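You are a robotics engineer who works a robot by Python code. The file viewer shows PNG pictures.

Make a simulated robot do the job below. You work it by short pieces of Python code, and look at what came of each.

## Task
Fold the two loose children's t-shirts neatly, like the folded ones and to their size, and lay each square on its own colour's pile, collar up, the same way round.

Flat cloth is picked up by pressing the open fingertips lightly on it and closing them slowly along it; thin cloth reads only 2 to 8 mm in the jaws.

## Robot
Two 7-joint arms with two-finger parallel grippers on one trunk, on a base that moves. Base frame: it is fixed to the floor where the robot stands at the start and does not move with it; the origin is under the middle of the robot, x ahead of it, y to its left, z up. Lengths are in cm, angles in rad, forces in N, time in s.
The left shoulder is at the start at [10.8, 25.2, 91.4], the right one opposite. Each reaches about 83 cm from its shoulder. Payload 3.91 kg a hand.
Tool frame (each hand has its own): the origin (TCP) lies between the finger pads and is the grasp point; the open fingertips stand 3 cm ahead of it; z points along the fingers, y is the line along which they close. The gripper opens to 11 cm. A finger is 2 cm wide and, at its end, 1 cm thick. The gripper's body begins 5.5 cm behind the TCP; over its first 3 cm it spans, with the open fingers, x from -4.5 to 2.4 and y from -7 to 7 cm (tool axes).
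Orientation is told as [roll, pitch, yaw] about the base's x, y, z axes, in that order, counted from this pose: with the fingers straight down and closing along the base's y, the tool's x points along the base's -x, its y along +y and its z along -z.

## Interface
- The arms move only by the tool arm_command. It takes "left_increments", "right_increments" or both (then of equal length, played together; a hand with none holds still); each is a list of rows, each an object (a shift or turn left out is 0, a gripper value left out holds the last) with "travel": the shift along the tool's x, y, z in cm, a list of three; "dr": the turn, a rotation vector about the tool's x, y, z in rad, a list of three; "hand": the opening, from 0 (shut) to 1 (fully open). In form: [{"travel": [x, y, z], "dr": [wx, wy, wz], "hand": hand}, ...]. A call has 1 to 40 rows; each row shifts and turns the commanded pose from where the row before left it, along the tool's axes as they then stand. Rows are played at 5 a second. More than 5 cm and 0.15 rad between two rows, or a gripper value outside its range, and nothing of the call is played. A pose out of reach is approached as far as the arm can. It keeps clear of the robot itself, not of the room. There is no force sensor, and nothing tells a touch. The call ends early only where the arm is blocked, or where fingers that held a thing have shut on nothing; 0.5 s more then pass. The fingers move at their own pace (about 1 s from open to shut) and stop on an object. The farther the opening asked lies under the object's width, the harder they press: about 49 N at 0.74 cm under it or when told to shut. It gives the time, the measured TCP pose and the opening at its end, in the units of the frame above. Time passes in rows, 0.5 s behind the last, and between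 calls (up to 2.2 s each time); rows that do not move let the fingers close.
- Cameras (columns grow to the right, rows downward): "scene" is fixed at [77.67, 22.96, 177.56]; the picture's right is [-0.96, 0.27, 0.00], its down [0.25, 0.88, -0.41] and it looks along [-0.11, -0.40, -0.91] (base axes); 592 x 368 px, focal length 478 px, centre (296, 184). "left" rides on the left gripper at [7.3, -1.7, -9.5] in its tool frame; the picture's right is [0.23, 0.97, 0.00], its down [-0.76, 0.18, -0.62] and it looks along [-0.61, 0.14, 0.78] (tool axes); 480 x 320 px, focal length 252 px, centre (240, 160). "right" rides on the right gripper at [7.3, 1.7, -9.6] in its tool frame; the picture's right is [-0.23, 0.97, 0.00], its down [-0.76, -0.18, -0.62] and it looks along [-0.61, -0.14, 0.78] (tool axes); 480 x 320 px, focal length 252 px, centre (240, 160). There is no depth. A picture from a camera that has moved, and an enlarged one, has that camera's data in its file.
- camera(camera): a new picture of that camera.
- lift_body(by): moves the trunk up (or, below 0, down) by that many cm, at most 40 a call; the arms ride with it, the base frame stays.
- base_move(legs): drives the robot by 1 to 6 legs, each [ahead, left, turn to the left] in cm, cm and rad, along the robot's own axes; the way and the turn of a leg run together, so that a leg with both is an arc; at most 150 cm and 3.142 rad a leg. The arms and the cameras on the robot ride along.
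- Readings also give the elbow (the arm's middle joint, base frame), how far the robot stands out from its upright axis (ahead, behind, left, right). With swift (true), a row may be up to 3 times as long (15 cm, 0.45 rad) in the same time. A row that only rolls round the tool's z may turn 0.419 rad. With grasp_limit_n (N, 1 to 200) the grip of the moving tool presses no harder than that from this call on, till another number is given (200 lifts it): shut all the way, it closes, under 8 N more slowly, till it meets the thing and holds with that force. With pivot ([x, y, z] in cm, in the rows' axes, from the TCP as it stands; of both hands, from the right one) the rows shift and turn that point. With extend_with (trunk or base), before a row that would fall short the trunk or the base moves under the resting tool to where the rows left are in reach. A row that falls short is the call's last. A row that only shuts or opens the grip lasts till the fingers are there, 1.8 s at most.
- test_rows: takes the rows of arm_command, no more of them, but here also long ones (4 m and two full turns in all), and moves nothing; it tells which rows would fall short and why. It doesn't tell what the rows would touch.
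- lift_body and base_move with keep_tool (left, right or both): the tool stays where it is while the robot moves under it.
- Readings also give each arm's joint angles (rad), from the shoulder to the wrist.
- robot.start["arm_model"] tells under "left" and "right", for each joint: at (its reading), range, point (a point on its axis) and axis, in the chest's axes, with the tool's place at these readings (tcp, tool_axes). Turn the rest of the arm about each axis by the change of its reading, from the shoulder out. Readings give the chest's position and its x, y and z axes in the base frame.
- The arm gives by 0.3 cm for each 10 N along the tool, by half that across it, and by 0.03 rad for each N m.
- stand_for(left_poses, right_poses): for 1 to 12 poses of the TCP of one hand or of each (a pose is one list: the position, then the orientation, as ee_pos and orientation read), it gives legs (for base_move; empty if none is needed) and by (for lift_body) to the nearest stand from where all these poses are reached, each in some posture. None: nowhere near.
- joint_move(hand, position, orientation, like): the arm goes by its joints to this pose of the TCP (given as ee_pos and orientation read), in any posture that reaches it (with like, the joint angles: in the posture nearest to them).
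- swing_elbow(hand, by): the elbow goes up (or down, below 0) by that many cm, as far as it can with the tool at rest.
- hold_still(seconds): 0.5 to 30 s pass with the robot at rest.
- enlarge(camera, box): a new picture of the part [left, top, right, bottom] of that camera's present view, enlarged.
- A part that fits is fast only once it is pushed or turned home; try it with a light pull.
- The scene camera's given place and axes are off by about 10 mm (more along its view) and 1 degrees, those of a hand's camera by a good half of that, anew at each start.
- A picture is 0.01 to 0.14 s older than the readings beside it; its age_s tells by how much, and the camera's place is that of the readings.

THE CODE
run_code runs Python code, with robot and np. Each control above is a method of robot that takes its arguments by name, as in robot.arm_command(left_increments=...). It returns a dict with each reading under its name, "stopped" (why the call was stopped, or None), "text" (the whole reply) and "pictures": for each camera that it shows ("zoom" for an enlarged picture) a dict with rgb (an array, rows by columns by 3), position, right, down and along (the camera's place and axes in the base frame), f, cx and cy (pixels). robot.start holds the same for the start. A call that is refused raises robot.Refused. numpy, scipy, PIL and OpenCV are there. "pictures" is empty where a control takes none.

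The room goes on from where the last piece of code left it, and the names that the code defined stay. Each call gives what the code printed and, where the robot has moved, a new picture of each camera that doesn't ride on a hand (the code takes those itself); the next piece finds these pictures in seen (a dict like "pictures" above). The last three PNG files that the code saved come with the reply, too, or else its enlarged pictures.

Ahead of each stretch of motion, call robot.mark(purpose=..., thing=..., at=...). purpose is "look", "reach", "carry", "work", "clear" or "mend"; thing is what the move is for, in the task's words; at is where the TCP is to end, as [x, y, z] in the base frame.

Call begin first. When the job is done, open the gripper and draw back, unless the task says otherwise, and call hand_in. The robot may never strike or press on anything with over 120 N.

Request:
begin()

```text
The code runs in /workdir/runs/start0.
clock: 0.0
left_ee_pos: [43.45, 0.35, 107.36]
left_orientation: [-0.002, -0.007, 0.005]
left_gripper_width: 11.0
left_joint angles: [2.911, 0.138, -1.292, 1.347, -0.986, 2.005, -1.703]
left_elbow: [37.21, 26.89, 111.8]
right_ee_pos: [34.08, -25.92, 111.56]
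right_orientation: [0.003, -0.009, 0.003]
right_gripper_width: 11.0
right_joint angles: [0.7, 2.438, 0.826, 1.759, 2.651, -1.888, 0.784]
right_elbow: [13.01, -45.09, 118.19]
trunk travel left (down, up): [-17.5, 33.9]
robot x, y, heading: [-0.15, -0.04, -0.002]
stands out: [48.0, 32.0, 34.0, 53.0]
chest position: [9.29, 0.0, 92.71]
chest axes: [[0.7612, 0.0, -0.6485], [0.0, 1.0, 0.0], [0.6485, 0.0, 0.7612]]
at 0 s; pictures: scene
```

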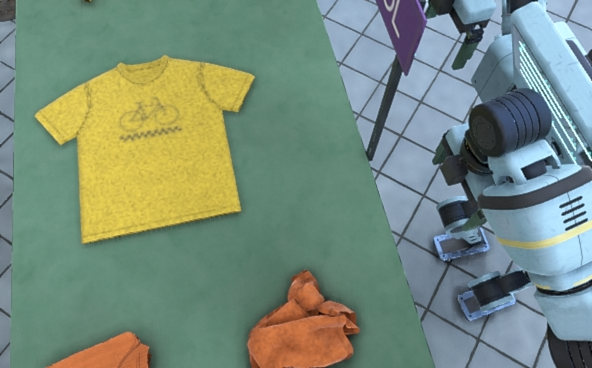

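```python
from PIL import Image
import json
print(robot.start.keys())
for k,v in robot.start.items():
    if k not in('pictures','text'): print(k,v)
def save(p,name,s=2):
    im=Image.fromarray(p['rgb'].astype(np.uint8))
    im=im.resize((im.width*s,im.height*s),Image.LANCZOS); im.save(name)
P={}
for c in ['scene','left','right']:
    r=robot.camera(camera=c); P[c]=r['pictures'][c]
    save(P[c],c+'.png')
    print(c,{k:v for k,v in P[c].items() if k!='rgb'})
```

```text
dict_keys(['stopped', 'text', 'clock', 'left_ee_pos', 'left_orientation', 'left_gripper_width', 'left_joint angles', 'left_elbow', 'right_ee_pos', 'right_orientation', 'right_gripper_width', 'right_joint angles', 'right_elbow', 'trunk travel left (down, up)', 'robot x, y, heading', 'stands out', 'chest position', 'chest axes', 'pictures', 'arm_model'])
stopped None
clock 0.0
left_ee_pos [43.45, 0.35, 107.36]
left_orientation [-0.002, -0.007, 0.005]
left_gripper_width 11.0
left_joint angles [2.911, 0.138, -1.292, 1.347, -0.986, 2.005, -1.703]
left_elbow [37.21, 26.89, 111.8]
right_ee_pos [34.08, -25.92, 111.56]
right_orientation [0.003, -0.009, 0.003]
right_gripper_width 11.0
right_joint angles [0.7, 2.438, 0.826, 1.759, 2.651, -1.888, 0.784]
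right_elbow [13.01, -45.09, 118.19]
trunk travel left (down, up) [-17.5, 33.9]
robot x, y, heading [-0.15, -0.04, -0.002]
stands out [48.0, 32.0, 34.0, 53.0]
chest position [9.29, 0.0, 92.71]
chest axes [[0.7612, 0.0, -0.6485], [0.0, 1.0, 0.0], [0.6485, 0.0, 0.7612]]
arm_model {'left': {'at': [2.91069, 0.13858, -1.29102, 1.34757, -0.98611, 2.00503, -1.70309], 'range': [[-1.15192, 2.96706], [-0.40143, 2.56563], [-2.56563, 2.56563], [0.03491, 2.51327], [-2.86234, 2.86234], [-2.00713, 2.00713], [-3.00197, 3.00197]], 'point': [[2.0, 18.2, 0.0], [2.0, 25.2, 0.0], [4.26, 26.58, 9.63], [8.83, 26.94, 32.66], [7.86, 19.16, 39.3], [4.05, 0.4, 47.68], [7.65, 0.39, 43.52]], 'axis': [[0.0, -1.0, 0.0], [-0.9734, 0.0, 0.2289], [-0.2267, -0.1382, -0.9641], [0.9443, -0.2735, -0.1829], [0.1823, 0.8977, -0.4011], [0.7496, 0.1371, 0.6475], [-0.6539, 0.0023, 0.7566]], 'slides': [False, False, False, False, False, False, False], 'tcp': [16.48, 0.36, 33.3], 'tool_axes': [[-0.7566, -0.0052, -0.6539], [-0.0024, 1.0, -0.0051], [0.6539, -0.0023, -0.7566]]}, 'right': {'at': [0.70005, 2.43788, 0.82624, 1.75947, 2.65081, -1.8888, 0.78365], 'range': [[-1.15192, 2.96706], [-0.40143, 2.56563], [-2.56563, 2.56563], [0.03491, 2.51327], [-2.86234, 2.86234], [-2.00713, 2.00713], [-3.00197, 3.00197]], 'point': [[2.0, -18.2, 0.0], [2.0, -25.2, 0.0], [-2.9, -31.66, 5.82], [-13.71, -45.05, 21.81], [-12.09, -40.04, 30.63], [-5.82, -26.0, 44.77], [-2.22, -25.98, 40.62]], 'axis': [[0.0, -1.0, 0.0], [-0.7648, 0.0, -0.6442], [-0.4912, -0.6471, 0.5831], [-0.845, 0.5166, -0.1384], [0.3, 0.6721, 0.677], [0.5365, -0.7057, 0.4628], [0.6554, 0.0029, -0.7553]], 'slides': [False, False, False, False, False, False, False], 'tcp': [6.63, -25.94, 30.42], 'tool_axes': [[-0.7553, -0.0037, -0.6554], [-0.0047, 1.0, -0.0002], [0.6554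, 0.0029, -0.7553]]}}
scene {'position': array([ 77.67,  22.96, 177.56]), 'right': array([-0.9629,  0.2697,  0.    ]), 'down': array([ 0.2458,  0.8774, -0.4119]), 'along': array([-0.1111, -0.3967, -0.9112]), 'f': 478.4, 'cx': 296.0, 'cy': 184.0, 'age_s': 0.059}
left {'position': array([ 36.09,  -1.33, 116.84]), 'right': array([-0.2326,  0.9726, -0.0043]), 'down': array([0.7562, 0.1836, 0.628 ]), 'along': array([ 0.6117,  0.1428, -0.7781]), 'f': 251.8, 'cx': 240.0, 'cy': 160.0, 'age_s': 0.037}
right {'position': array([ 26.72, -24.27, 120.94]), 'right': array([0.2231, 0.9748, 0.0045]), 'down': array([ 0.7566, -0.1762,  0.6298]), 'along': array([ 0.6146, -0.1371, -0.7768]), 'f': 251.8, 'cx': 240.0, 'cy': 160.0, 'age_s': 0.046}
at 0 s; pictures: scene.png, left.png, right.png
```

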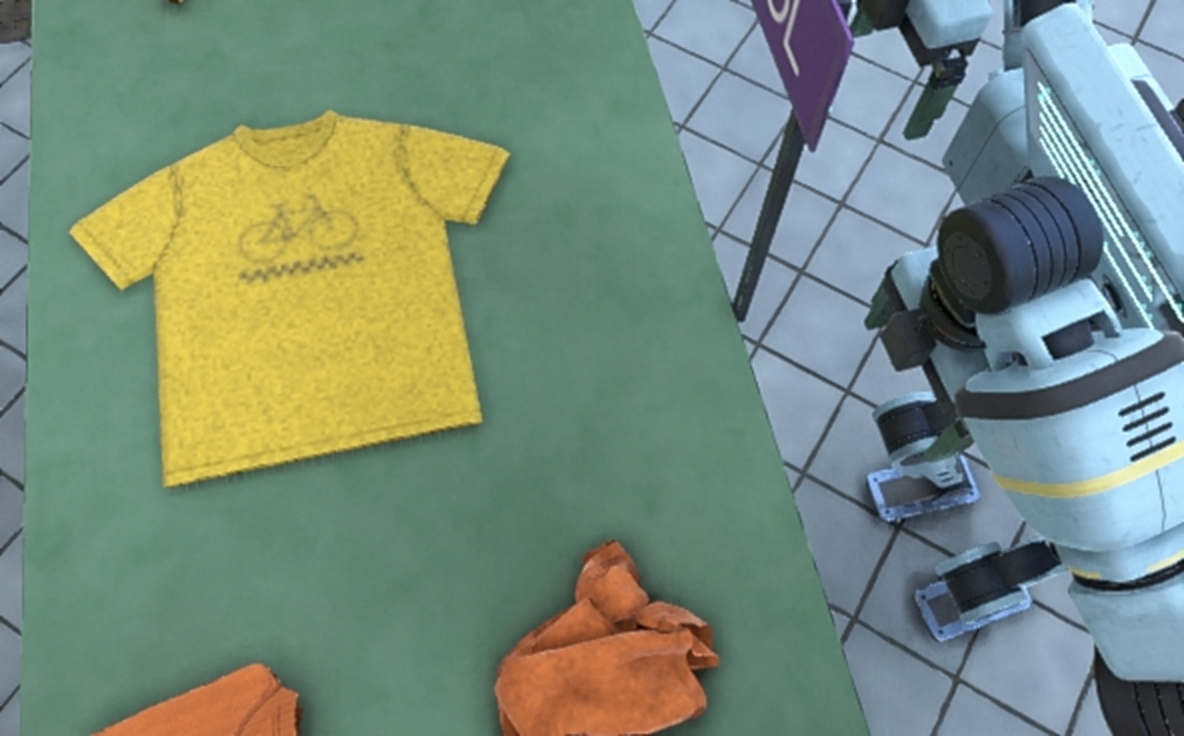

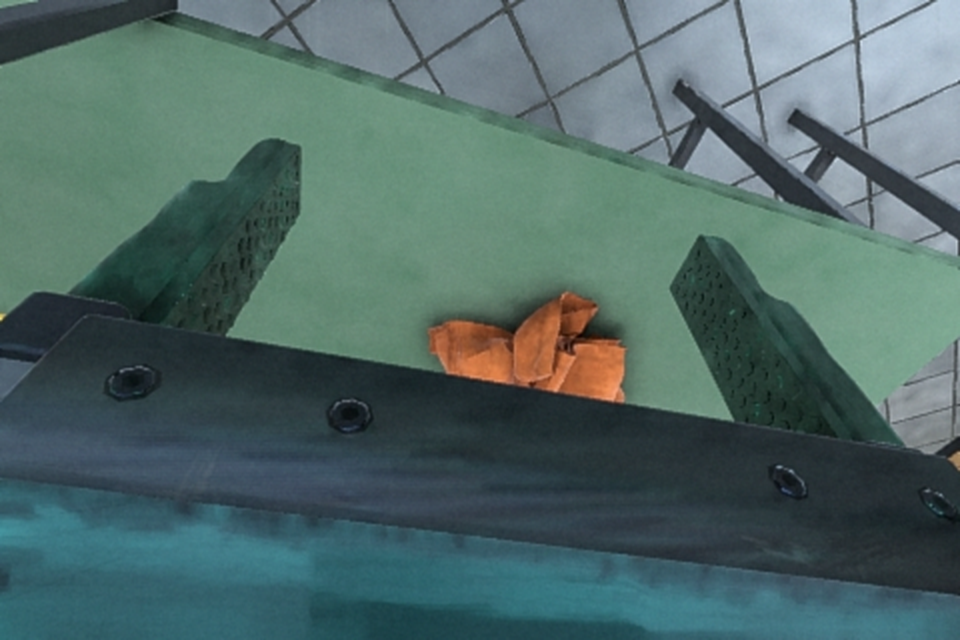

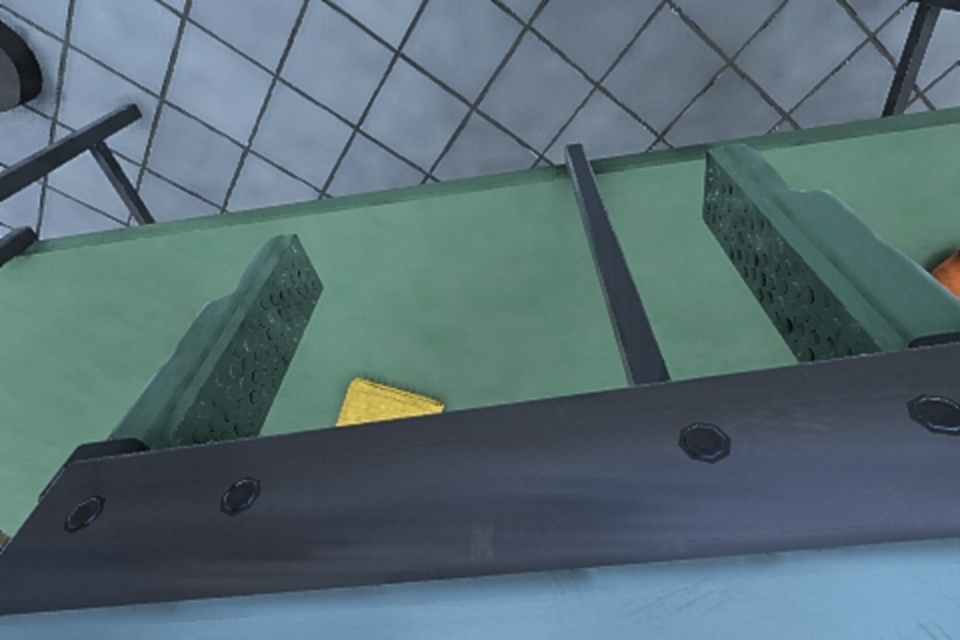

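```python
def ray(p,u,v):
    d=np.array(p['along'])+np.array(p['right'])*(u-p['cx'])/p['f']+np.array(p['down'])*(v-p['cy'])/p['f']
    return np.array(p['position'],float),d/np.linalg.norm(d)
def onz(p,u,v,z):
    o,d=ray(p,u,v); return o+d*(z-o[2])/d[2]
def tri(*obs):
    A=np.zeros((3,3));b=np.zeros(3);R=[]
    for p,u,v in obs:
        o,d=ray(p,u,v);M=np.eye(3)-np.outer(d,d);A+=M;b+=M@o;R.append((o,M))
    x=np.linalg.solve(A,b)
    return x.round(2),[round(float(np.linalg.norm(M@(x-o))),2) for o,M in R]
def proj(p,X):
    d=np.array(X,float)-p['position'];z=d@p['along']
    return np.array([p['cx']+p['f']*(d@p['right'])/z,p['cy']+p['f']*(d@p['down'])/z])
print(tri((P['scene'],255,76.5),(P['right'],178.5,189)))
print(tri((P['scene'],238.5,112),(P['right'],222,201.5)))
print(tri((P['scene'],370,160),(P['right'],287,72)))
print(tri((P['scene'],359,331),(P['left'],284,146)))
r=robot.enlarge(camera='scene',box=[0,0,296,184]); print(r['text']); save(r['pictures']['zoom'],'z1.png',1)
r=robot.enlarge(camera='scene',box=[0,184,296,368]); save(r['pictures']['zoom'],'z2.png',1)
r=robot.enlarge(camera='scene',box=[296,0,592,184]); save(r['pictures']['zoom'],'z3.png',1)
print(r['pictures']['zoom']['rgb'].shape,{k:v for k,v in r['pictures']['zoom'].items() if k!='rgb'})
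```

```text
(array([ 67.32, -50.2 ,  77.88]), [1.59, 1.59])
(array([ 73.57, -40.7 ,  78.48]), [1.55, 1.55])
(array([ 45.6 , -20.9 ,  76.16]), [1.87, 1.87])
(array([62.03, 13.82, 76.73]), [0.28, 0.28])
2.00 times; it has an f, cx and cy of its own
(368, 592, 3) {'position': array([ 77.67,  22.96, 177.56]), 'right': array([-0.9629,  0.2697,  0.    ]), 'down': array([ 0.2458,  0.8774, -0.4119]), 'along': array([-0.1111, -0.3967, -0.9112]), 'f': 956.8, 'cx': 0.0, 'cy': 368.0, 'age_s': 0.059}
at 0 s; pictures: z1.png, z2.png, z3.png
```

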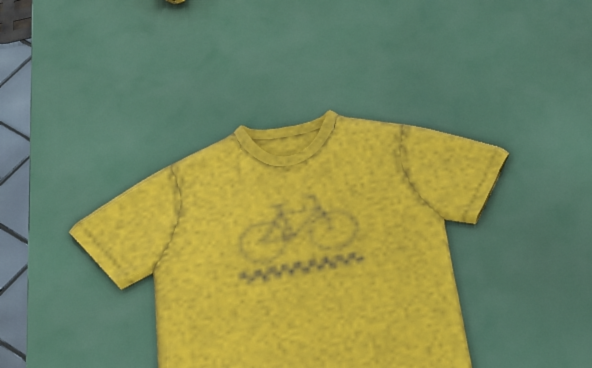

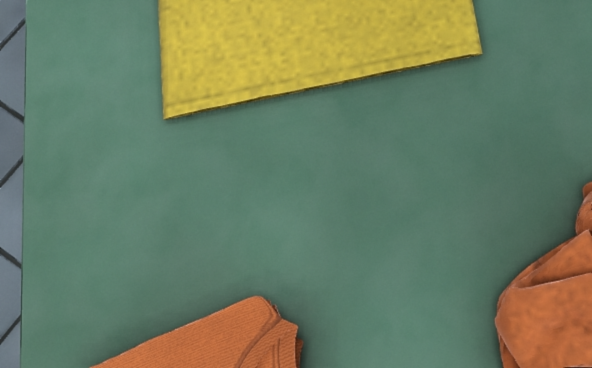

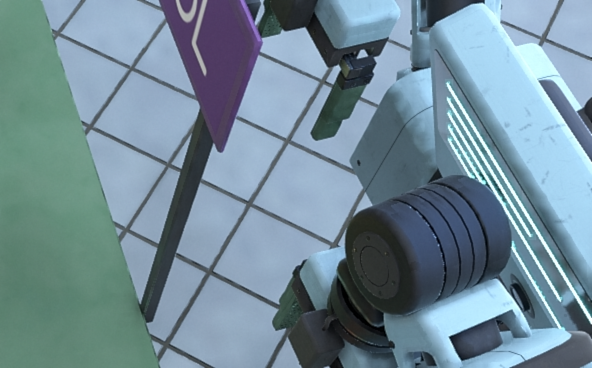

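```python
import cv2
def topdown(p,z,x0,x1,y0,y1,s=8,grid=10,name=None):
    # image: up = +x, left = +y
    H=int((x1-x0)*s);W=int((y1-y0)*s)
    xs=x1-(np.arange(H)+.5)/s; ys=y1-(np.arange(W)+.5)/s
    X,Y=np.meshgrid(xs,ys,indexing='ij')
    D=np.stack([X,Y,np.full_like(X,z)],-1)-p['position']
    zz=D@p['along']
    u=p['cx']+p['f']*(D@p['right'])/zz-.5; v=p['cy']+p['f']*(D@p['down'])/zz-.5
    u[zz<=0]=-10
    im=cv2.remap(p['rgb'].astype(np.uint8),u.astype(np.float32),v.astype(np.float32),cv2.INTER_CUBIC)
    im=np.ascontiguousarray(im)
    if grid:
        ov=im.copy()
        for x in np.arange(np.ceil(x0/grid)*grid,x1,grid):
            r=int((x1-x)*s);cv2.line(ov,(0,r),(W,r),(255,255,255),1)
        for y in np.arange(np.ceil(y0/grid)*grid,y1,grid):
            c=int((y1-y)*s);cv2.line(ov,(c,0),(c,H),(255,255,255),1)
        im=cv2.addWeighted(im,.7,ov,.3,0)
        for x in np.arange(np.ceil(x0/grid)*grid,x1,grid):
            cv2.putText(im,'%g'%x,(2,int((x1-x)*s)-2),0,.45,(255,255,255),1)
        for y in np.arange(np.ceil(y0/grid)*grid,y1,grid):
            cv2.putText(im,'%g'%y,(int((y1-y)*s)+2,12),0,.45,(255,255,255),1)
    if name: Image.fromarray(im).save(name)
    return im
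topdown(P['scene'],76,20,140,-90,50,7,name='t1.png')
topdown(P['left'],76,20,140,-90,50,7,name='t2.png')
topdown(P['right'],76,20,140,-90,50,7,name='t3.png')
```

```text
at 0 s; pictures: t1.png, t2.png, t3.png
```

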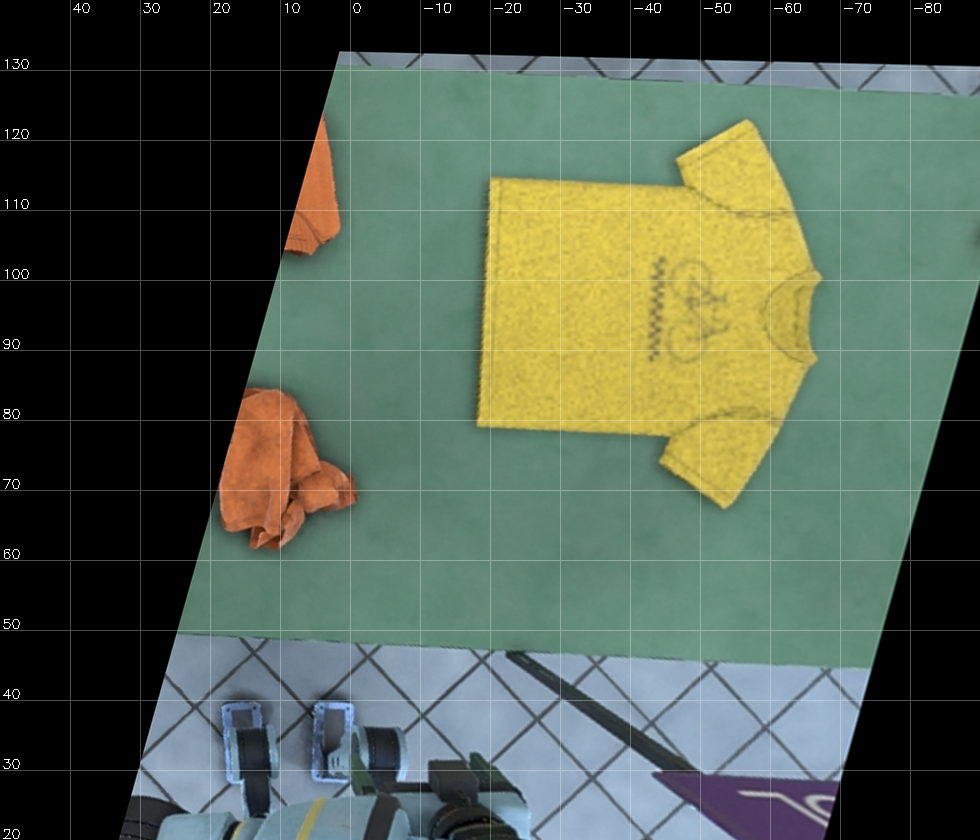

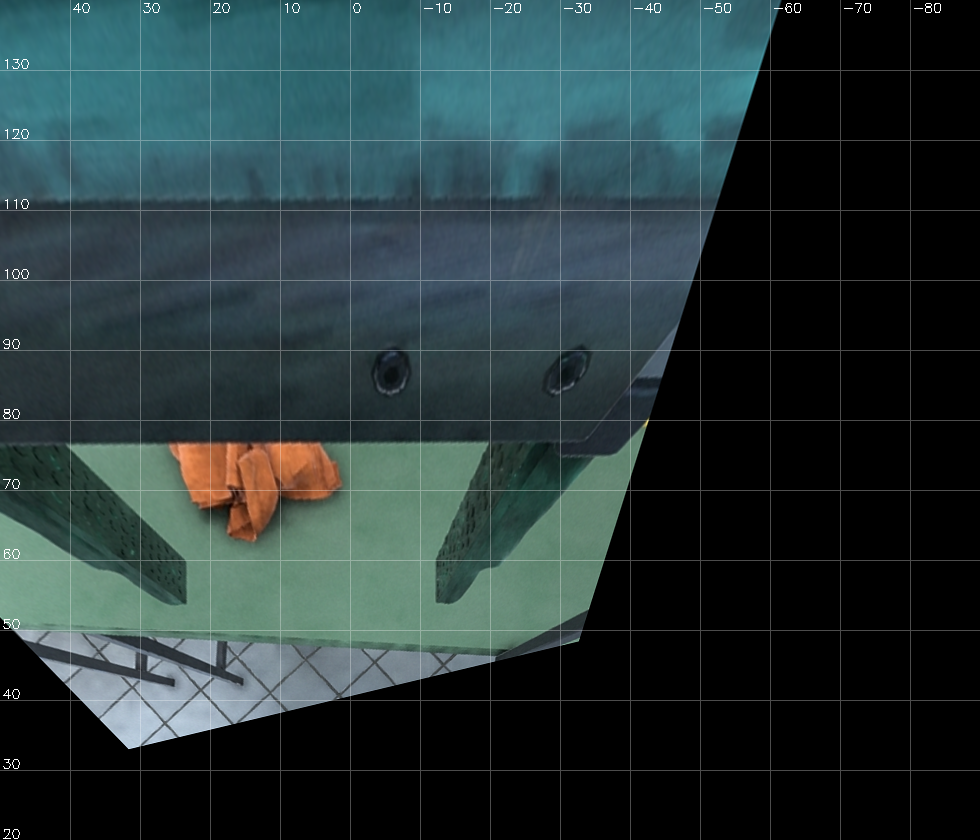

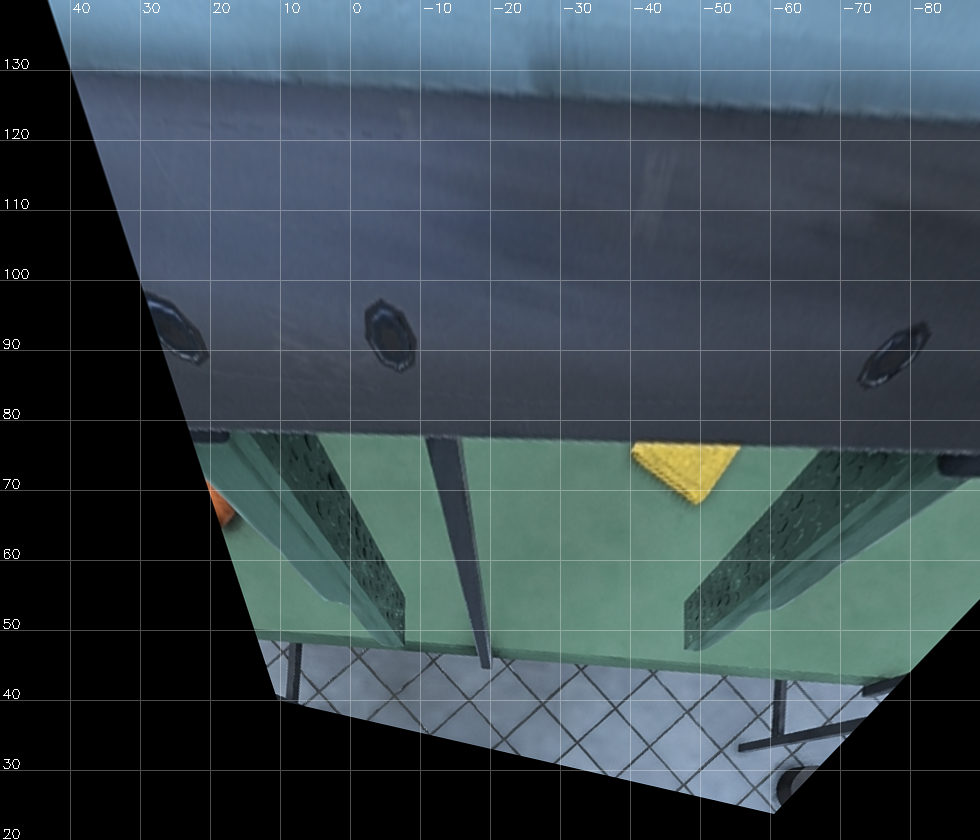

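```python
from scipy.spatial.transform import Rotation as Rot, Slerp
R0=np.diag([-1.,1,-1])
def RM(rpy): return Rot.from_euler('xyz',rpy).as_matrix()@R0
def RPY(R): return Rot.from_matrix(R@R0).as_euler('xyz')
S=dict(robot.start)
def onx(p,u,v,x):
    o,d=ray(p,u,v); return o+d*(x-o[0])/d[0]
for uv in [(406,75),(427,20),(376,0),(419,0),(400,58),(370,160)]:
    print(uv,onx(P['scene'],*uv,46.5).round(1))
print('table end',onz(P['left'],445,200,76),onz(P['left'],480,171,76))
print('legs',onz(P['left'],340,42,0),onz(P['left'],397,57,0),onz(P['right'],68,54,0),onz(P['right'],462,0,0), onz(P['right'],10,30,0))
print('pole2',onz(P['right'],16,117,74))
print('yellow pile',onz(P['scene'],88,2,78))
for pose in ([115,12,82,0,0,0],[115,12,82,0,-0.7,0],[95,-40,79,0,0,0]):
    r=robot.stand_for(left_poses=[pose]); print(r['text'])
print(robot.start['text'])
```

```text
(406, 75) [ 46.5 -19.9 112. ]
(427, 20) [ 46.5 -19.4 125.3]
(376, 0) [ 46.5 -35.6 113.6]
(419, 0) [ 46.5 -22.8 125.8]
(400, 58) [ 46.5 -23.1 112.6]
(370, 160) [ 46.5 -22.7  75.6]
table end [68.58154736 56.39837533 76.        ] [58.98027641 56.99163448 76.        ]
legs [54.03311115 46.86117046  0.        ] [53.80674611 74.57548504  0.        ] [  43.35061139 -108.61474766    0.        ] [60.79843189 61.74688417  0.        ] [  28.92825054 -126.67324163    0.        ]
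pole2 [ 41.88098464 -75.74535124  74.        ]
yellow pile [105.91384753 -88.90553275  78.        ]
legs: [[30.0, 15.0, 0.0], [0.0, 0.0, -1.047]]
by: 10.0
legs: [[37.5, 7.5, 0.0], [0.0, 0.0, -0.262]]
by: 10.0
legs: [[22.5, -15.0, 0.0], [0.0, 0.0, -1.571]]
by: 0.0
clock: 0.0
left_ee_pos: [43.45, 0.35, 107.36]
left_orientation: [-0.002, -0.007, 0.005]
left_gripper_width: 11.0
left_joint angles: [2.911, 0.138, -1.292, 1.347, -0.986, 2.005, -1.703]
left_elbow: [37.21, 26.89, 111.8]
right_ee_pos: [34.08, -25.92, 111.56]
right_orientation: [0.003, -0.009, 0.003]
right_gripper_width: 11.0
right_joint angles: [0.7, 2.438, 0.826, 1.759, 2.651, -1.888, 0.784]
right_elbow: [13.01, -45.09, 118.19]
trunk travel left (down, up): [-17.5, 33.9]
robot x, y, heading: [-0.15, -0.04, -0.002]
stands out: [48.0, 32.0, 34.0, 53.0]
chest position: [9.29, 0.0, 92.71]
chest axes: [[0.7612, 0.0, -0.6485], [0.0, 1.0, 0.0], [0.6485, 0.0, 0.7612]]
at 0 s; pictures: scene
```

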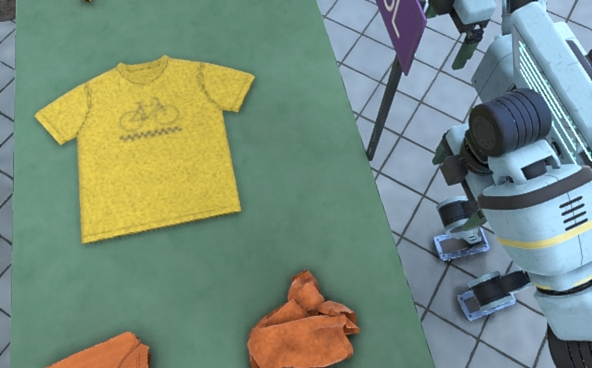

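```python
def upd(r):
    for k,v in r.items():
        if k not in('pictures',): S[k]=v
    return r
def pose(h):
    return np.array(S[h+'_ee_pos'],float),RM(S[h+'_orientation'])
def rows_from(p,R,poses,hands=None):
    rows=[]
    for i,(q,Q) in enumerate(poses):
        d={'travel':[float(x) for x in R.T@(q-p)],'dr':[float(x) for x in Rot.from_matrix(R.T@Q).as_rotvec()]}
        if hands is not None and hands[i] is not None: d['hand']=float(np.clip(hands[i],0,1))
        rows.append(d);p,R=q,Q
    return rows
def line(p,R,q,Q,n=None,v=4.0,w=0.12,ease=True):
    q=np.array(q,float)
    a=np.linalg.norm(Rot.from_matrix(R.T@Q).as_rotvec());d=np.linalg.norm(q-p)
    if n is None: n=max(1,int(np.ceil(max(d/v,a/w)*(1.2 if ease else 1))))
    t=np.arange(1,n+1)/n
    if ease and n>2: t=0.6*t+0.4*(t*t*(3-2*t))
    sl=Slerp([0,1],Rot.from_matrix([R,Q]))
    return [(p+(q-p)*s,sl(min(s,1)).as_matrix()) for s in t]
def brief(r):
    print('t',r.get('clock'),'stopped',r['stopped'])
    for h in('left','right'):
        print(' ',h,r[h+'_ee_pos'],r[h+'_orientation'],'w',r[h+'_gripper_width'],'q',r[h+'_joint angles'],'elb',r[h+'_elbow'])
    print('  base',r['robot x, y, heading'],'chest',r['chest position'],r['chest axes'][0],'trunk',r['trunk travel left (down, up)'],'out',r['stands out'])
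def cam(c):
    return robot.camera(camera=c)['pictures'][c]
def saveh(p,name,s=2):
    im=Image.fromarray(p['rgb'].astype(np.uint8)).rotate(180)
    im.resize((im.width*s,im.height*s),Image.LANCZOS).save(name)
p,R=pose('left')
rows=rows_from(p,R,line(p,R,[58,8,132],RM([0,-0.42,-0.12])))
print(len(rows)); print(robot.test_rows(left_increments=rows)['text'])
```

```text
9
left hand would fall short: row 2, 3, 4, 5, 6, 7, 8, 9 (row 2: joint 1, 6 at its end (1 is at the shoulder); short by 3.2 cm and 0.035 rad; the last pose is in reach with the trunk moved by 25.0 cm; with extend_with the robot looks for a place from which the rows are in reach)
at 0 s; pictures: scene
```

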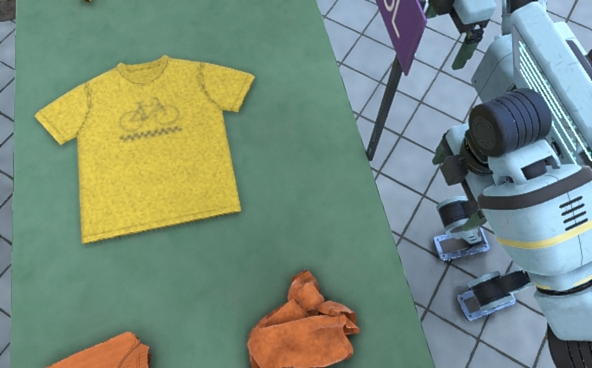

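```python
robot.mark(purpose='look',thing='the piles of folded t-shirts',at=[50,5,130])
r=upd(robot.lift_body(by=20)); brief(r)
p,R=pose('left')
rows=rows_from(p,R,line(p,R,[52,5,130],RM([0,-0.42,-0.12])))
print(len(rows)); t=robot.test_rows(left_increments=rows)['text'];print(t)
```

```text
t 3.0 stopped None
  left [43.46, 0.33, 127.27] [0.0, -0.007, 0.005] w 11.0 q [2.721, 0.099, -1.365, 1.19, -1.028, 2.011, -1.854] elb [33.2, 25.6, 131.71]
  right [34.12, -25.98, 131.43] [0.003, -0.007, 0.003] w 11.0 q [0.454, 2.525, 0.738, 1.656, 2.639, -1.847, 0.667] elb [10.59, -42.8, 139.31]
  base [-0.14, -0.04, -0.002] chest [5.18, -0.02, 112.06] [0.8751, 0.0, -0.4839] trunk [-37.5, 13.9] out [48.0, 30.0, 33.0, 51.0]
5
every row is in reach
at 3 s; pictures: scene
```

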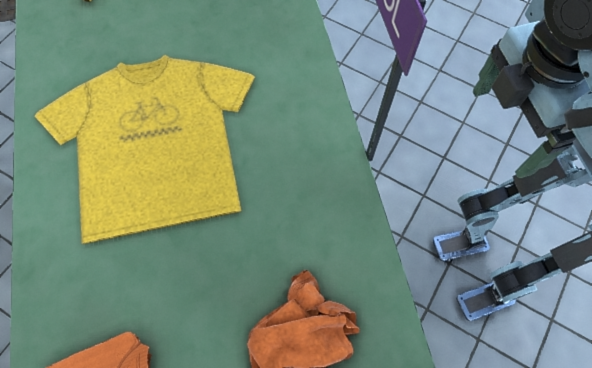

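```python
r=upd(robot.arm_command(left_increments=rows)); brief(r)
L1=cam('left'); R1=cam('right')
saveh(L1,'a.png'); saveh(R1,'b.png')
topdown(L1,76,40,160,-110,70,6,name='t1.png');
```

```text
t 4.4 stopped None
  left [52.02, 5.04, 130.02] [-0.002, -0.419, -0.124] w 11.0 q [2.744, 0.236, -1.407, 1.244, -1.375, 1.812, -2.192] elb [32.5, 30.1, 132.1]
  right [34.05, -25.95, 131.52] [0.003, -0.009, 0.003] w 11.0 q [0.454, 2.525, 0.738, 1.658, 2.639, -1.845, 0.667] elb [10.5, -42.8, 139.4]
  base [-0.15, -0.04, -0.002] chest [5.13, 0.0, 112.17] [0.8758, -0.0001, -0.4827] trunk [-37.5, 13.9] out [55.0, 30.0, 38.0, 51.0]
at 4 s; pictures: scene, a.png, b.png, t1.png
```

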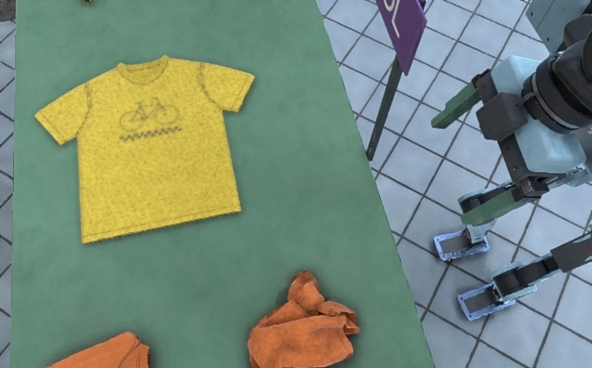

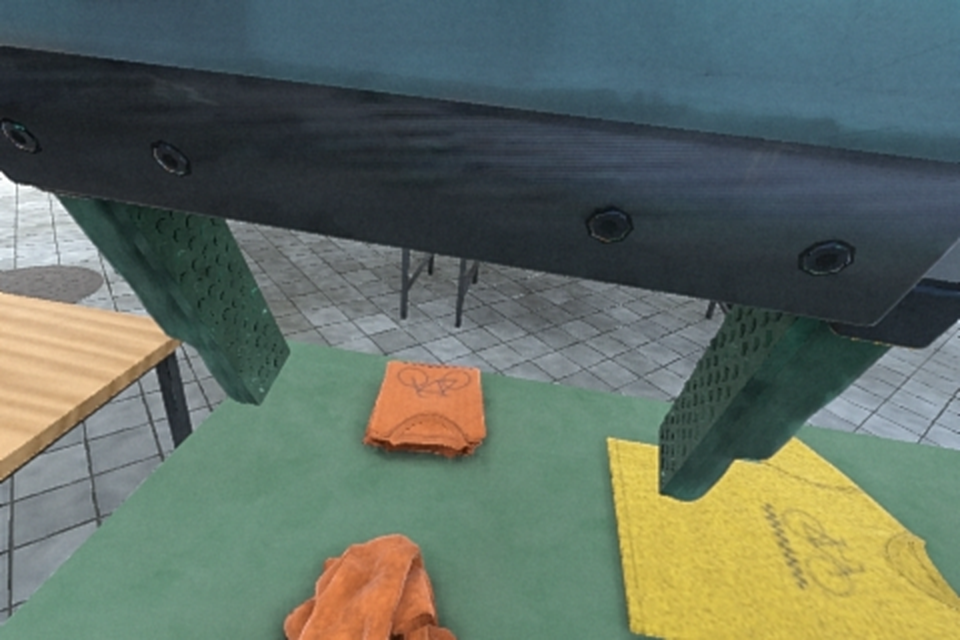

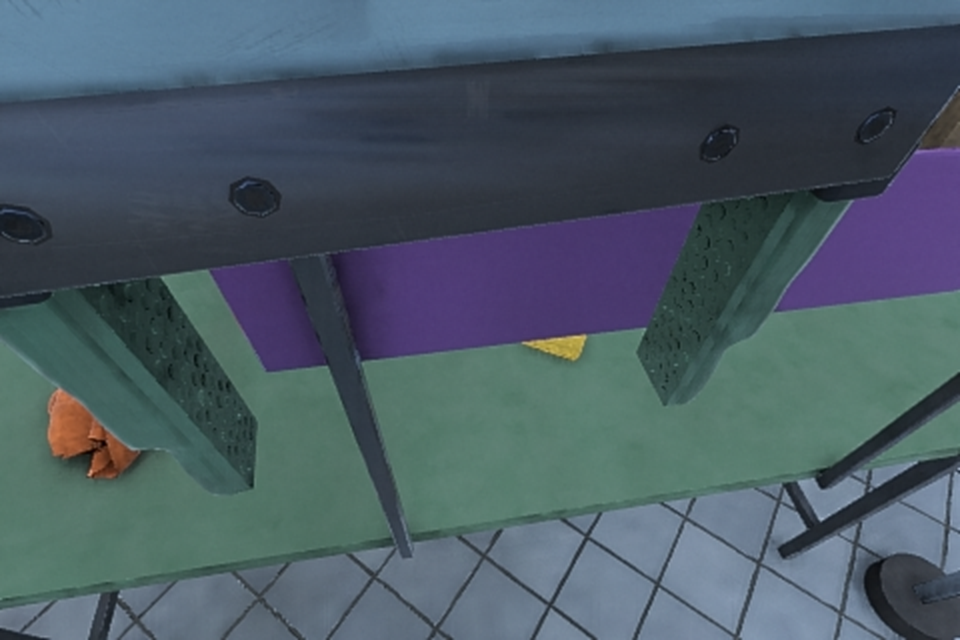

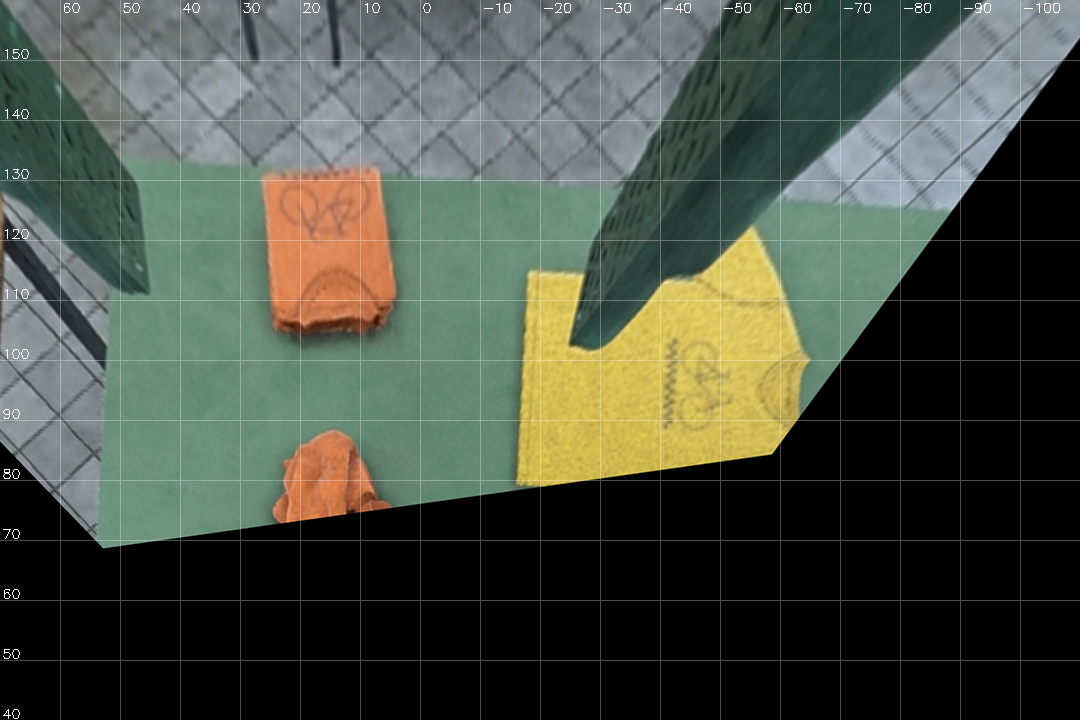

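```python
def unrot(u,v,s=2): return (480-u/s,320-v/s)
print('wood corner',onz(L1,*unrot(180,340),76),onz(L1,*unrot(0,470),76),onz(L1,*unrot(0,293),76))
print('far legs',onz(L1,*unrot(403,318),0),onz(L1,*unrot(458,326),0),onz(L1,*unrot(708,318),0))
print('right wood',onz(R1,*unrot(920,148),76),onz(R1,*unrot(959,95),76))
print('umb',onz(R1,*unrot(870,590),3),onz(R1,*unrot(920,592),6))
for lp,rp in [([[115,22,84,0,0,0]],[[115,2,84,0,0,0]]),([[115,-90,84,0,0,0]],[[115,-110,84,0,0,0]]),([[115,-90,84,0,-.7,0]],[[115,-110,84,0,-.7,0]]),([[115,-90,84,0,0,3.14]],None),([[115,-110,84,0,0,3.14]],[[115,-90,84,0,0,3.14]]),([[100,-20,79,0,0,0]],[[100,-60,79,0,0,0]])]:
    kw={'left_poses':lp}
    if rp: kw['right_poses']=rp
    print(lp,rp,robot.stand_for(**kw)['text'])
p,R=pose('left'); rl=rows_from(p,R,line(p,R,[40,40,132],RM([0,-0.6,1.15]),n=14))
p,R=pose('right'); rr=rows_from(p,R,line(p,R,[28,-48,135],RM([0,-0.6,-1.15]),n=14))
print(robot.test_rows(left_increments=rl,right_increments=rr)['text'])
```

```text
wood corner [128.37814848  70.72113206  76.        ] [89.79467445 73.24472972 76.        ] [138.04487086 119.77930439  76.        ]
far legs [288.67575965  56.81066286   0.        ] [287.3855368   25.37622578   0.        ] [ 339.0063148 -129.6283124    0.       ]
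right wood [ 104.33368501 -144.40578895   76.        ] [ 122.62198607 -172.40229483   76.        ]
umb [  31.12881701 -122.49139875    3.        ] [  27.99134343 -131.65164121    6.        ]
[[115, 22, 84, 0, 0, 0]] [[115, 2, 84, 0, 0, 0]] legs: None
by: None
[[115, -90, 84, 0, 0, 0]] [[115, -110, 84, 0, 0, 0]] legs: None
by: None
[[115, -90, 84, 0, -0.7, 0]] [[115, -110, 84, 0, -0.7, 0]] legs: None
by: None
[[115, -90, 84, 0, 0, 3.14]] None legs: None
by: None
[[115, -110, 84, 0, 0, 3.14]] [[115, -90, 84, 0, 0, 3.14]] legs: None
by: None
[[100, -20, 79, 0, 0, 0]] [[100, -60, 79, 0, 0, 0]] legs: None
by: None
left hand would fall short: row 8, 9, 10, 11, 12, 13, 14 (row 8: joint 1, 6 at its end (1 is at the shoulder); short by 2.6 cm and 0.087 rad; another posture of the arm reaches the last pose; with extend_with the robot looks for a place from which the rows are in reach)
at 4 s; pictures: scene
```

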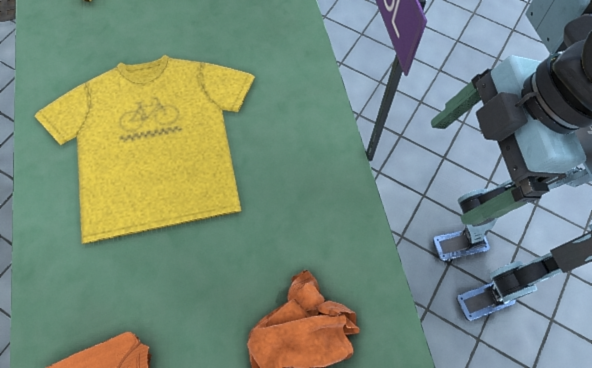

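```python
AM=robot.start['arm_model']
def rotax(a,t):
    K=np.array([[0,-a[2],a[1]],[a[2],0,-a[0]],[-a[1],a[0],0]]);return np.eye(3)+np.sin(t)*K+(1-np.cos(t))*K@K
AX={h:np.array(AM[h]['axis'])/np.linalg.norm(AM[h]['axis'],axis=1)[:,None] for h in AM}
PT={h:np.array(AM[h]['point']) for h in AM}
def fkc(h,q):
    m=AM[h];R=np.eye(3);t=np.zeros(3);pts=[];axs=[]
    for i in range(7):
        a=AX[h][i];c=PT[h][i]
        pts.append(R@c+t);axs.append(R@a)
        Ri=rotax(a,q[i]-m['at'][i]);t=t+R@(c-Ri@c);R=R@Ri
    return R@np.array(m['tcp'])+t,R@np.array(m['tool_axes']).T,np.array(pts),np.array(axs)
def chest(): return np.array(S['chest position']),np.array(S['chest axes']).T
def fk(h,q,C=None):
    c,A=C or chest();p,R,pts,axs=fkc(h,q);return c+A@p,A@R,c+pts@A.T,axs@A.T
for h in('left','right'):
    p,R,pts,_=fk(h,S[h+'_joint angles']);print(p.round(1),RPY(R).round(3),pts[3].round(1),S[h+'_ee_pos'])
    p,R,pts,ax=fkc(h,np.zeros(7));print('zero',p.round(1),R.round(2).tolist());print(pts.round(1).tolist());print(ax.round(2).tolist())
LIM={h:np.array(AM[h]['range']) for h in AM}
def ik(h,p,R,q0,C=None,qref=None,it=80,knull=0.15):
    q=np.array(q0,float);lo,hi=LIM[h].T;mid=(lo+hi)/2;half=(hi-lo)/2
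    for k in range(it):
        P_,R_,pts,axs=fk(h,q,C)
        e=np.r_[(np.array(p)-P_)/30,Rot.from_matrix(R@R_.T).as_rotvec()]
        J=np.vstack([np.cross(axs,P_-pts).T/30,axs.T])
        Ji=J.T@np.linalg.inv(J@J.T+2e-3*np.eye(6))
        g=-((q-mid)/half)**5 if qref is None else (np.array(qref)-q)
        dq=Ji@e+(knull if k<it-15 else 0)*(np.eye(7)-np.linalg.pinv(J)@J)@g
        m=np.abs(dq).max()
        if m>.3:dq*=.3/m
        q=np.clip(q+dq,lo+.01,hi-.01)
    P_,R_,pts,axs=fk(h,q,C)
    return q,np.linalg.norm(P_-p),np.linalg.norm(Rot.from_matrix(R@R_.T).as_rotvec()),pts
rng=np.random.default_rng(0)
def allik(h,p,R,C=None,n=16):
    out=[]
    for i in range(n):
        q,e,a,pts=ik(h,p,R,rng.uniform(*LIM[h].T),C)
        if e<.3 and a<.02 and not any(np.abs(q-o[0]).max()<.4 for o in out): out.append((q,pts))
    for q,pts in out: print(h,q.round(2),'margin',np.minimum(q-LIM[h][:,0],LIM[h][:,1]-q).min().round(2),'elb',pts[3].round(0))
    return out
allik('left',[45,20,79],RM([0,0,0]));print();allik('right',[45,-20,79],RM([0,0,0]));
```

```text
[ 52.1   5.1 130. ] [-0.003 -0.419 -0.121] [ 32.5  30.1 132.1] [52.02, 5.04, 130.02]
zero [  2.   25.2 -83. ] [[-1.0, 0.0, -0.0], [0.0, 1.0, 0.0], [0.0, 0.0, -1.0]]
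[[2.0, 18.2, 0.0], [2.0, 25.2, 0.0], [2.0, 25.2, -10.0], [5.0, 25.2, -33.3], [2.0, 25.2, -43.1], [2.0, 25.2, -64.0], [2.0, 25.2, -69.5]]
[[0.0, -1.0, 0.0], [1.0, 0.0, -0.0], [0.0, -0.0, 1.0], [0.0, -1.0, -0.0], [-0.0, 0.0, 1.0], [0.0, -1.0, 0.0], [0.0, -0.0, 1.0]]
[ 34.1 -26.  131.5] [ 0.004 -0.008  0.004] [ 10.5 -42.8 139.4] [34.05, -25.95, 131.52]
zero [  2.  -25.2 -83. ] [[-1.0, 0.0, -0.0], [0.0, 1.0, 0.0], [0.0, 0.0, -1.0]]
[[2.0, -18.2, 0.0], [2.0, -25.2, 0.0], [2.0, -25.2, -10.0], [5.0, -25.2, -33.3], [2.0, -25.2, -43.1], [2.0, -25.2, -64.0], [2.0, -25.2, -69.5]]
[[0.0, -1.0, 0.0], [-1.0, 0.0, 0.0], [-0.0, 0.0, -1.0], [-0.0, -1.0, -0.0], [-0.0, 0.0, -1.0], [0.0, -1.0, -0.0], [-0.0, 0.0, -1.0]]
left [ 1.77  0.8  -1.61  1.96 -1.87  1.42 -1.95] margin 0.55 elb [ 31.  47. 103.]
left [-0.85  2.5   0.87  1.96 -1.62  0.98 -1.87] margin 0.07 elb [ 35.  43. 115.]
left [-0.87  2.49  0.89  1.96  1.51 -1.    1.27] margin 0.08 elb [ 35.  44. 115.]

right [ 1.4   0.75 -1.15  1.96  1.1  -1.69  1.08] margin 0.32 elb [ 28. -46.  96.]
right [ 1.81  0.8  -1.65  1.96 -1.85  1.39 -1.95] margin 0.55 elb [ 31. -47. 104.]
right [-0.87  2.49  0.89  1.96  1.51 -1.    1.27] margin 0.08 elb [ 35. -44. 115.]
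at 4 s; pictures: none, as the robot has not moved
```

```python
for tgt,ori in [([42,42,120],[0,-0.7,1.1]),([35,50,122],[0,-0.7,1.1]),([40,55,122],[0,-0.75,1.1])]:
    p,R=pose('left'); rl=rows_from(p,R,line(p,R,tgt,RM(ori),n=15))
    p,R=pose('right'); rr=rows_from(p,R,line(p,R,[26,-50,135],RM([0,-0.7,-1.15]),n=15))
    print(robot.test_rows(left_increments=rl,right_increments=rr)['text'])
```

```text
left hand would fall short: row 12, 13, 14, 15 (row 12: joint 1, 6 at its end (1 is at the shoulder); short by 1.9 cm and 0.052 rad; another posture of the arm reaches the last pose; with extend_with the robot looks for a place from which the rows are in reach)
left hand would fall short: row 9, 10, 11, 12, 13, 14, 15 (row 9: joint 1, 6 at its end (1 is at the shoulder); short by 2.0 cm and 0.052 rad; another posture of the arm reaches the last pose; with extend_with the robot looks for a place from which the rows are in reach)
left hand would fall short: row 10, 11, 12, 13, 15 (row 10: joint 1, 6 at its end (1 is at the shoulder); short by 2.0 cm and 0.052 rad; another posture of the arm reaches the last pose; with extend_with the robot looks for a place from which the rows are in reach)
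at 4 s; pictures: scene
```

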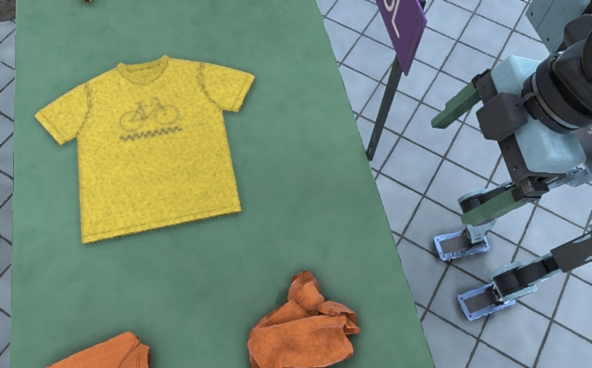

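```python
for tgt,ori in [([42,35,112],[0,-0.7,1.1]),([42,30,115],[0,-0.8,1.1]),([42,38,115],[0,-0.85,1.15]),([40,30,110],[0,-0.8,1.2])]:
    p,R=pose('left'); rl=rows_from(p,R,line(p,R,tgt,RM(ori),n=15))
    p,R=pose('right'); rr=rows_from(p,R,line(p,R,[26,-50,135],RM([0,-0.7,-1.15]),n=15))
    print(tgt,robot.test_rows(left_increments=rl,right_increments=rr)['text'])
```

```text
[42, 35, 112] every row is in reach
[42, 30, 115] every row is in reach
[42, 38, 115] left hand would fall short: row 13, 14, 15 (row 13: joint 1, 6 at its end (1 is at the shoulder); short by 1.2 cm and 0.035 rad; another posture of the arm reaches the last pose; with extend_with the robot looks for a place from which the rows are in reach)
[40, 30, 110] every row is in reach
at 4 s; pictures: scene
```

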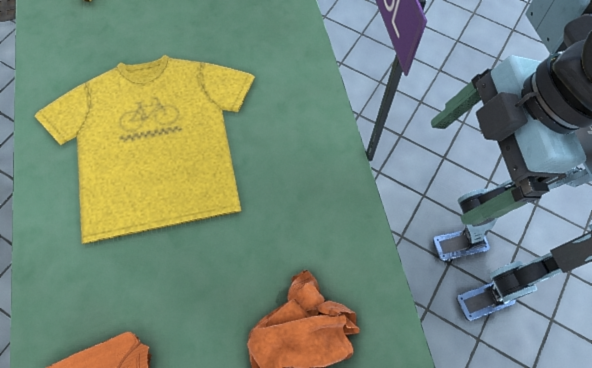

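```python
p,R=pose('left'); rl=rows_from(p,R,line(p,R,[40,30,114],RM([0,-0.72,1.15]),n=15))
p,R=pose('right'); rr=rows_from(p,R,line(p,R,[26,-50,135],RM([0,-0.68,-1.15]),n=15))
t=robot.test_rows(left_increments=rl,right_increments=rr)['text'];print(t)
if t.startswith('every'):
    robot.mark(purpose='look',thing='the way round the table to the piles',at=[40,30,114])
    r=upd(robot.arm_command(left_increments=rl,right_increments=rr)); brief(r)
    L2=cam('left'); R2=cam('right')
    saveh(L2,'a.png'); saveh(R2,'b.png')
```

```text
every row is in reach
t 7.9 stopped None
  left [39.87, 29.94, 113.96] [-0.004, -0.724, 1.161] w 11.0 q [2.951, 0.806, -1.936, 2.238, -1.421, 2.012, -0.785] elb [23.78, 47.31, 129.52]
  right [26.01, -50.03, 135.06] [-0.002, -0.683, -1.145] w 11.0 q [1.054, 2.349, 0.26, 1.84, 1.854, -1.95, 1.243] elb [-3.11, -48.26, 132.89]
  base [-0.15, -0.04, -0.002] chest [5.17, -0.0, 111.97] [0.8745, 0.0, -0.485] trunk [-37.5, 13.9] out [46.0, 30.0, 55.0, 56.0]
at 8 s; pictures: scene, a.png, b.png
```

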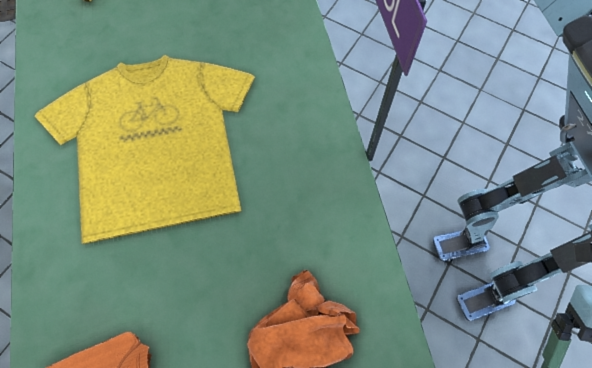

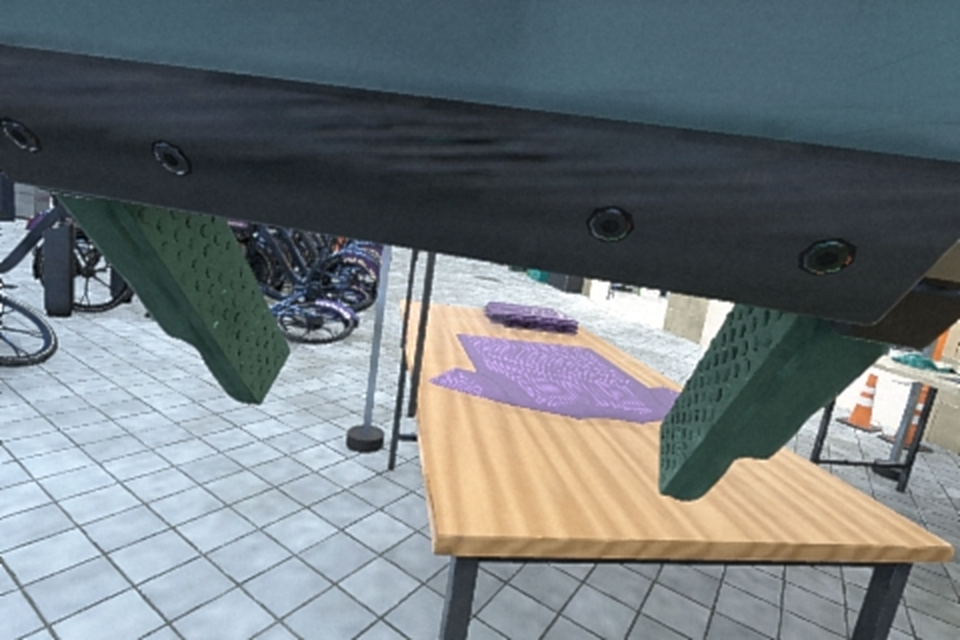

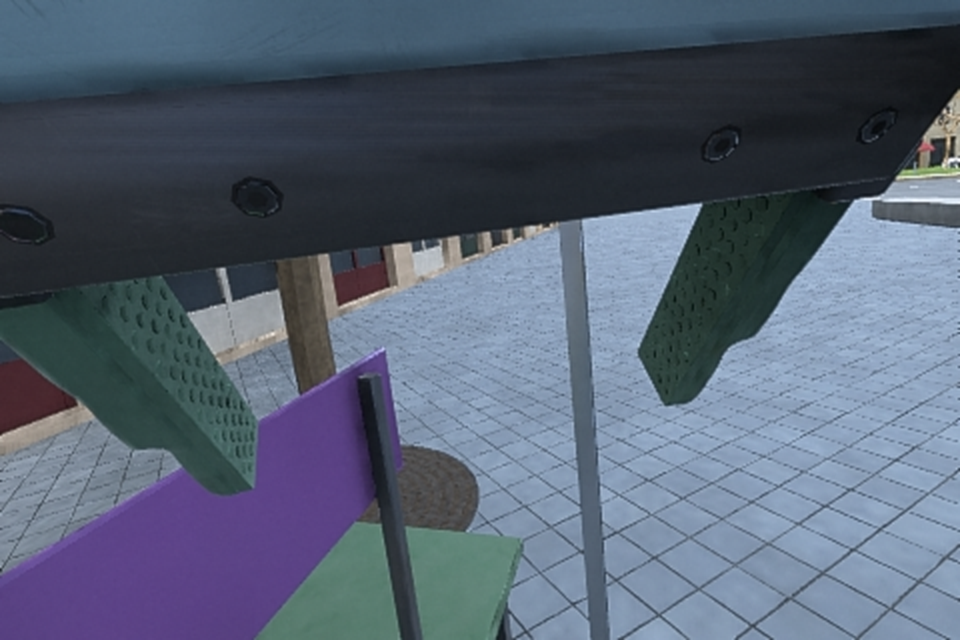

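```python
topdown(R2,0,-150,400,-550,50,1.6,grid=50,name='t1.png');
topdown(L2,0,-150,400,-50,550,1.6,grid=50,name='t2.png');
print('table corner',onz(R2,*unrot(521,540),76),onz(R2,*unrot(358,522),76))
print('grate',onz(R2,*unrot(478,495),0),onz(R2,*unrot(420,447),0),onz(R2,*unrot(455,530),0))
for uv in [(278,260),(318,258),(300,392),(333,378),(560,225),(582,222),(597,635)]:
    o,d=ray(R2,*unrot(*uv)); print(uv,o.round(1),(d/np.hypot(d[0],d[1])).round(3))
for uv in [(920,148),(959,95)]:
    o,d=ray(R1,*unrot(*uv)); print(uv,o.round(1),(d/np.hypot(d[0],d[1])).round(3))
print('scene topleft',onz(P['scene'],0,0,0),onz(P['scene'],15,20,0),onz(P['scene'],0,21,0),onz(P['scene'],0,368,0))
print('left pole',onz(L2,*unrot(365,445),0))
print(tri((R1,*unrot(822,482)),(P['right'],16,117)))
print('sign corner',onx(R2,*unrot(385,348),43.7),onx(R2,*unrot(403,465),43.7))
```

```text
table corner [  43.87423435 -118.14345077   76.        ] [  79.78996105 -121.80729952   76.        ]
grate [  96.62185663 -247.61297252    0.        ] [ 145.87157987 -296.66502453    0.        ] [ 100.36509873 -220.81701612    0.        ]
(278, 260) [ 22.8 -38.6 137.8] [ 0.595 -0.804 -0.049]
(318, 258) [ 22.8 -38.6 137.8] [ 0.538 -0.843 -0.057]
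(300, 392) [ 22.8 -38.6 137.8] [ 0.608 -0.794 -0.304]
(333, 378) [ 22.8 -38.6 137.8] [ 0.555 -0.832 -0.292]
(560, 225) [ 22.8 -38.6 137.8] [ 0.099 -0.995 -0.063]
(582, 222) [ 22.8 -38.6 137.8] [ 0.057 -0.998 -0.063]
(597, 635) [ 22.8 -38.6 137.8] [ 0.113 -0.994 -1.025]
(920, 148) [ 26.7 -24.3 140.9] [ 0.543 -0.84  -0.454]
(959, 95) [ 26.7 -24.3 140.9] [ 0.544 -0.839 -0.368]
scene topleft [ 169.6926272  -189.56960178    0.        ] [ 163.04222485 -174.40817689    0.        ] [ 170.01949746 -175.71311208    0.        ] [ 1.73820701e+02 -1.45747531e+01 -2.84217094e-14]
left pole [ 53.50756447 257.46152573   0.        ]
(array([ 40.97, -72.58,  76.89]), [0.02, 0.02])
sign corner [ 43.7        -79.1079446  126.18431844] [ 43.7        -78.19203798 114.80045752]
at 8 s; pictures: t1.png, t2.png
```

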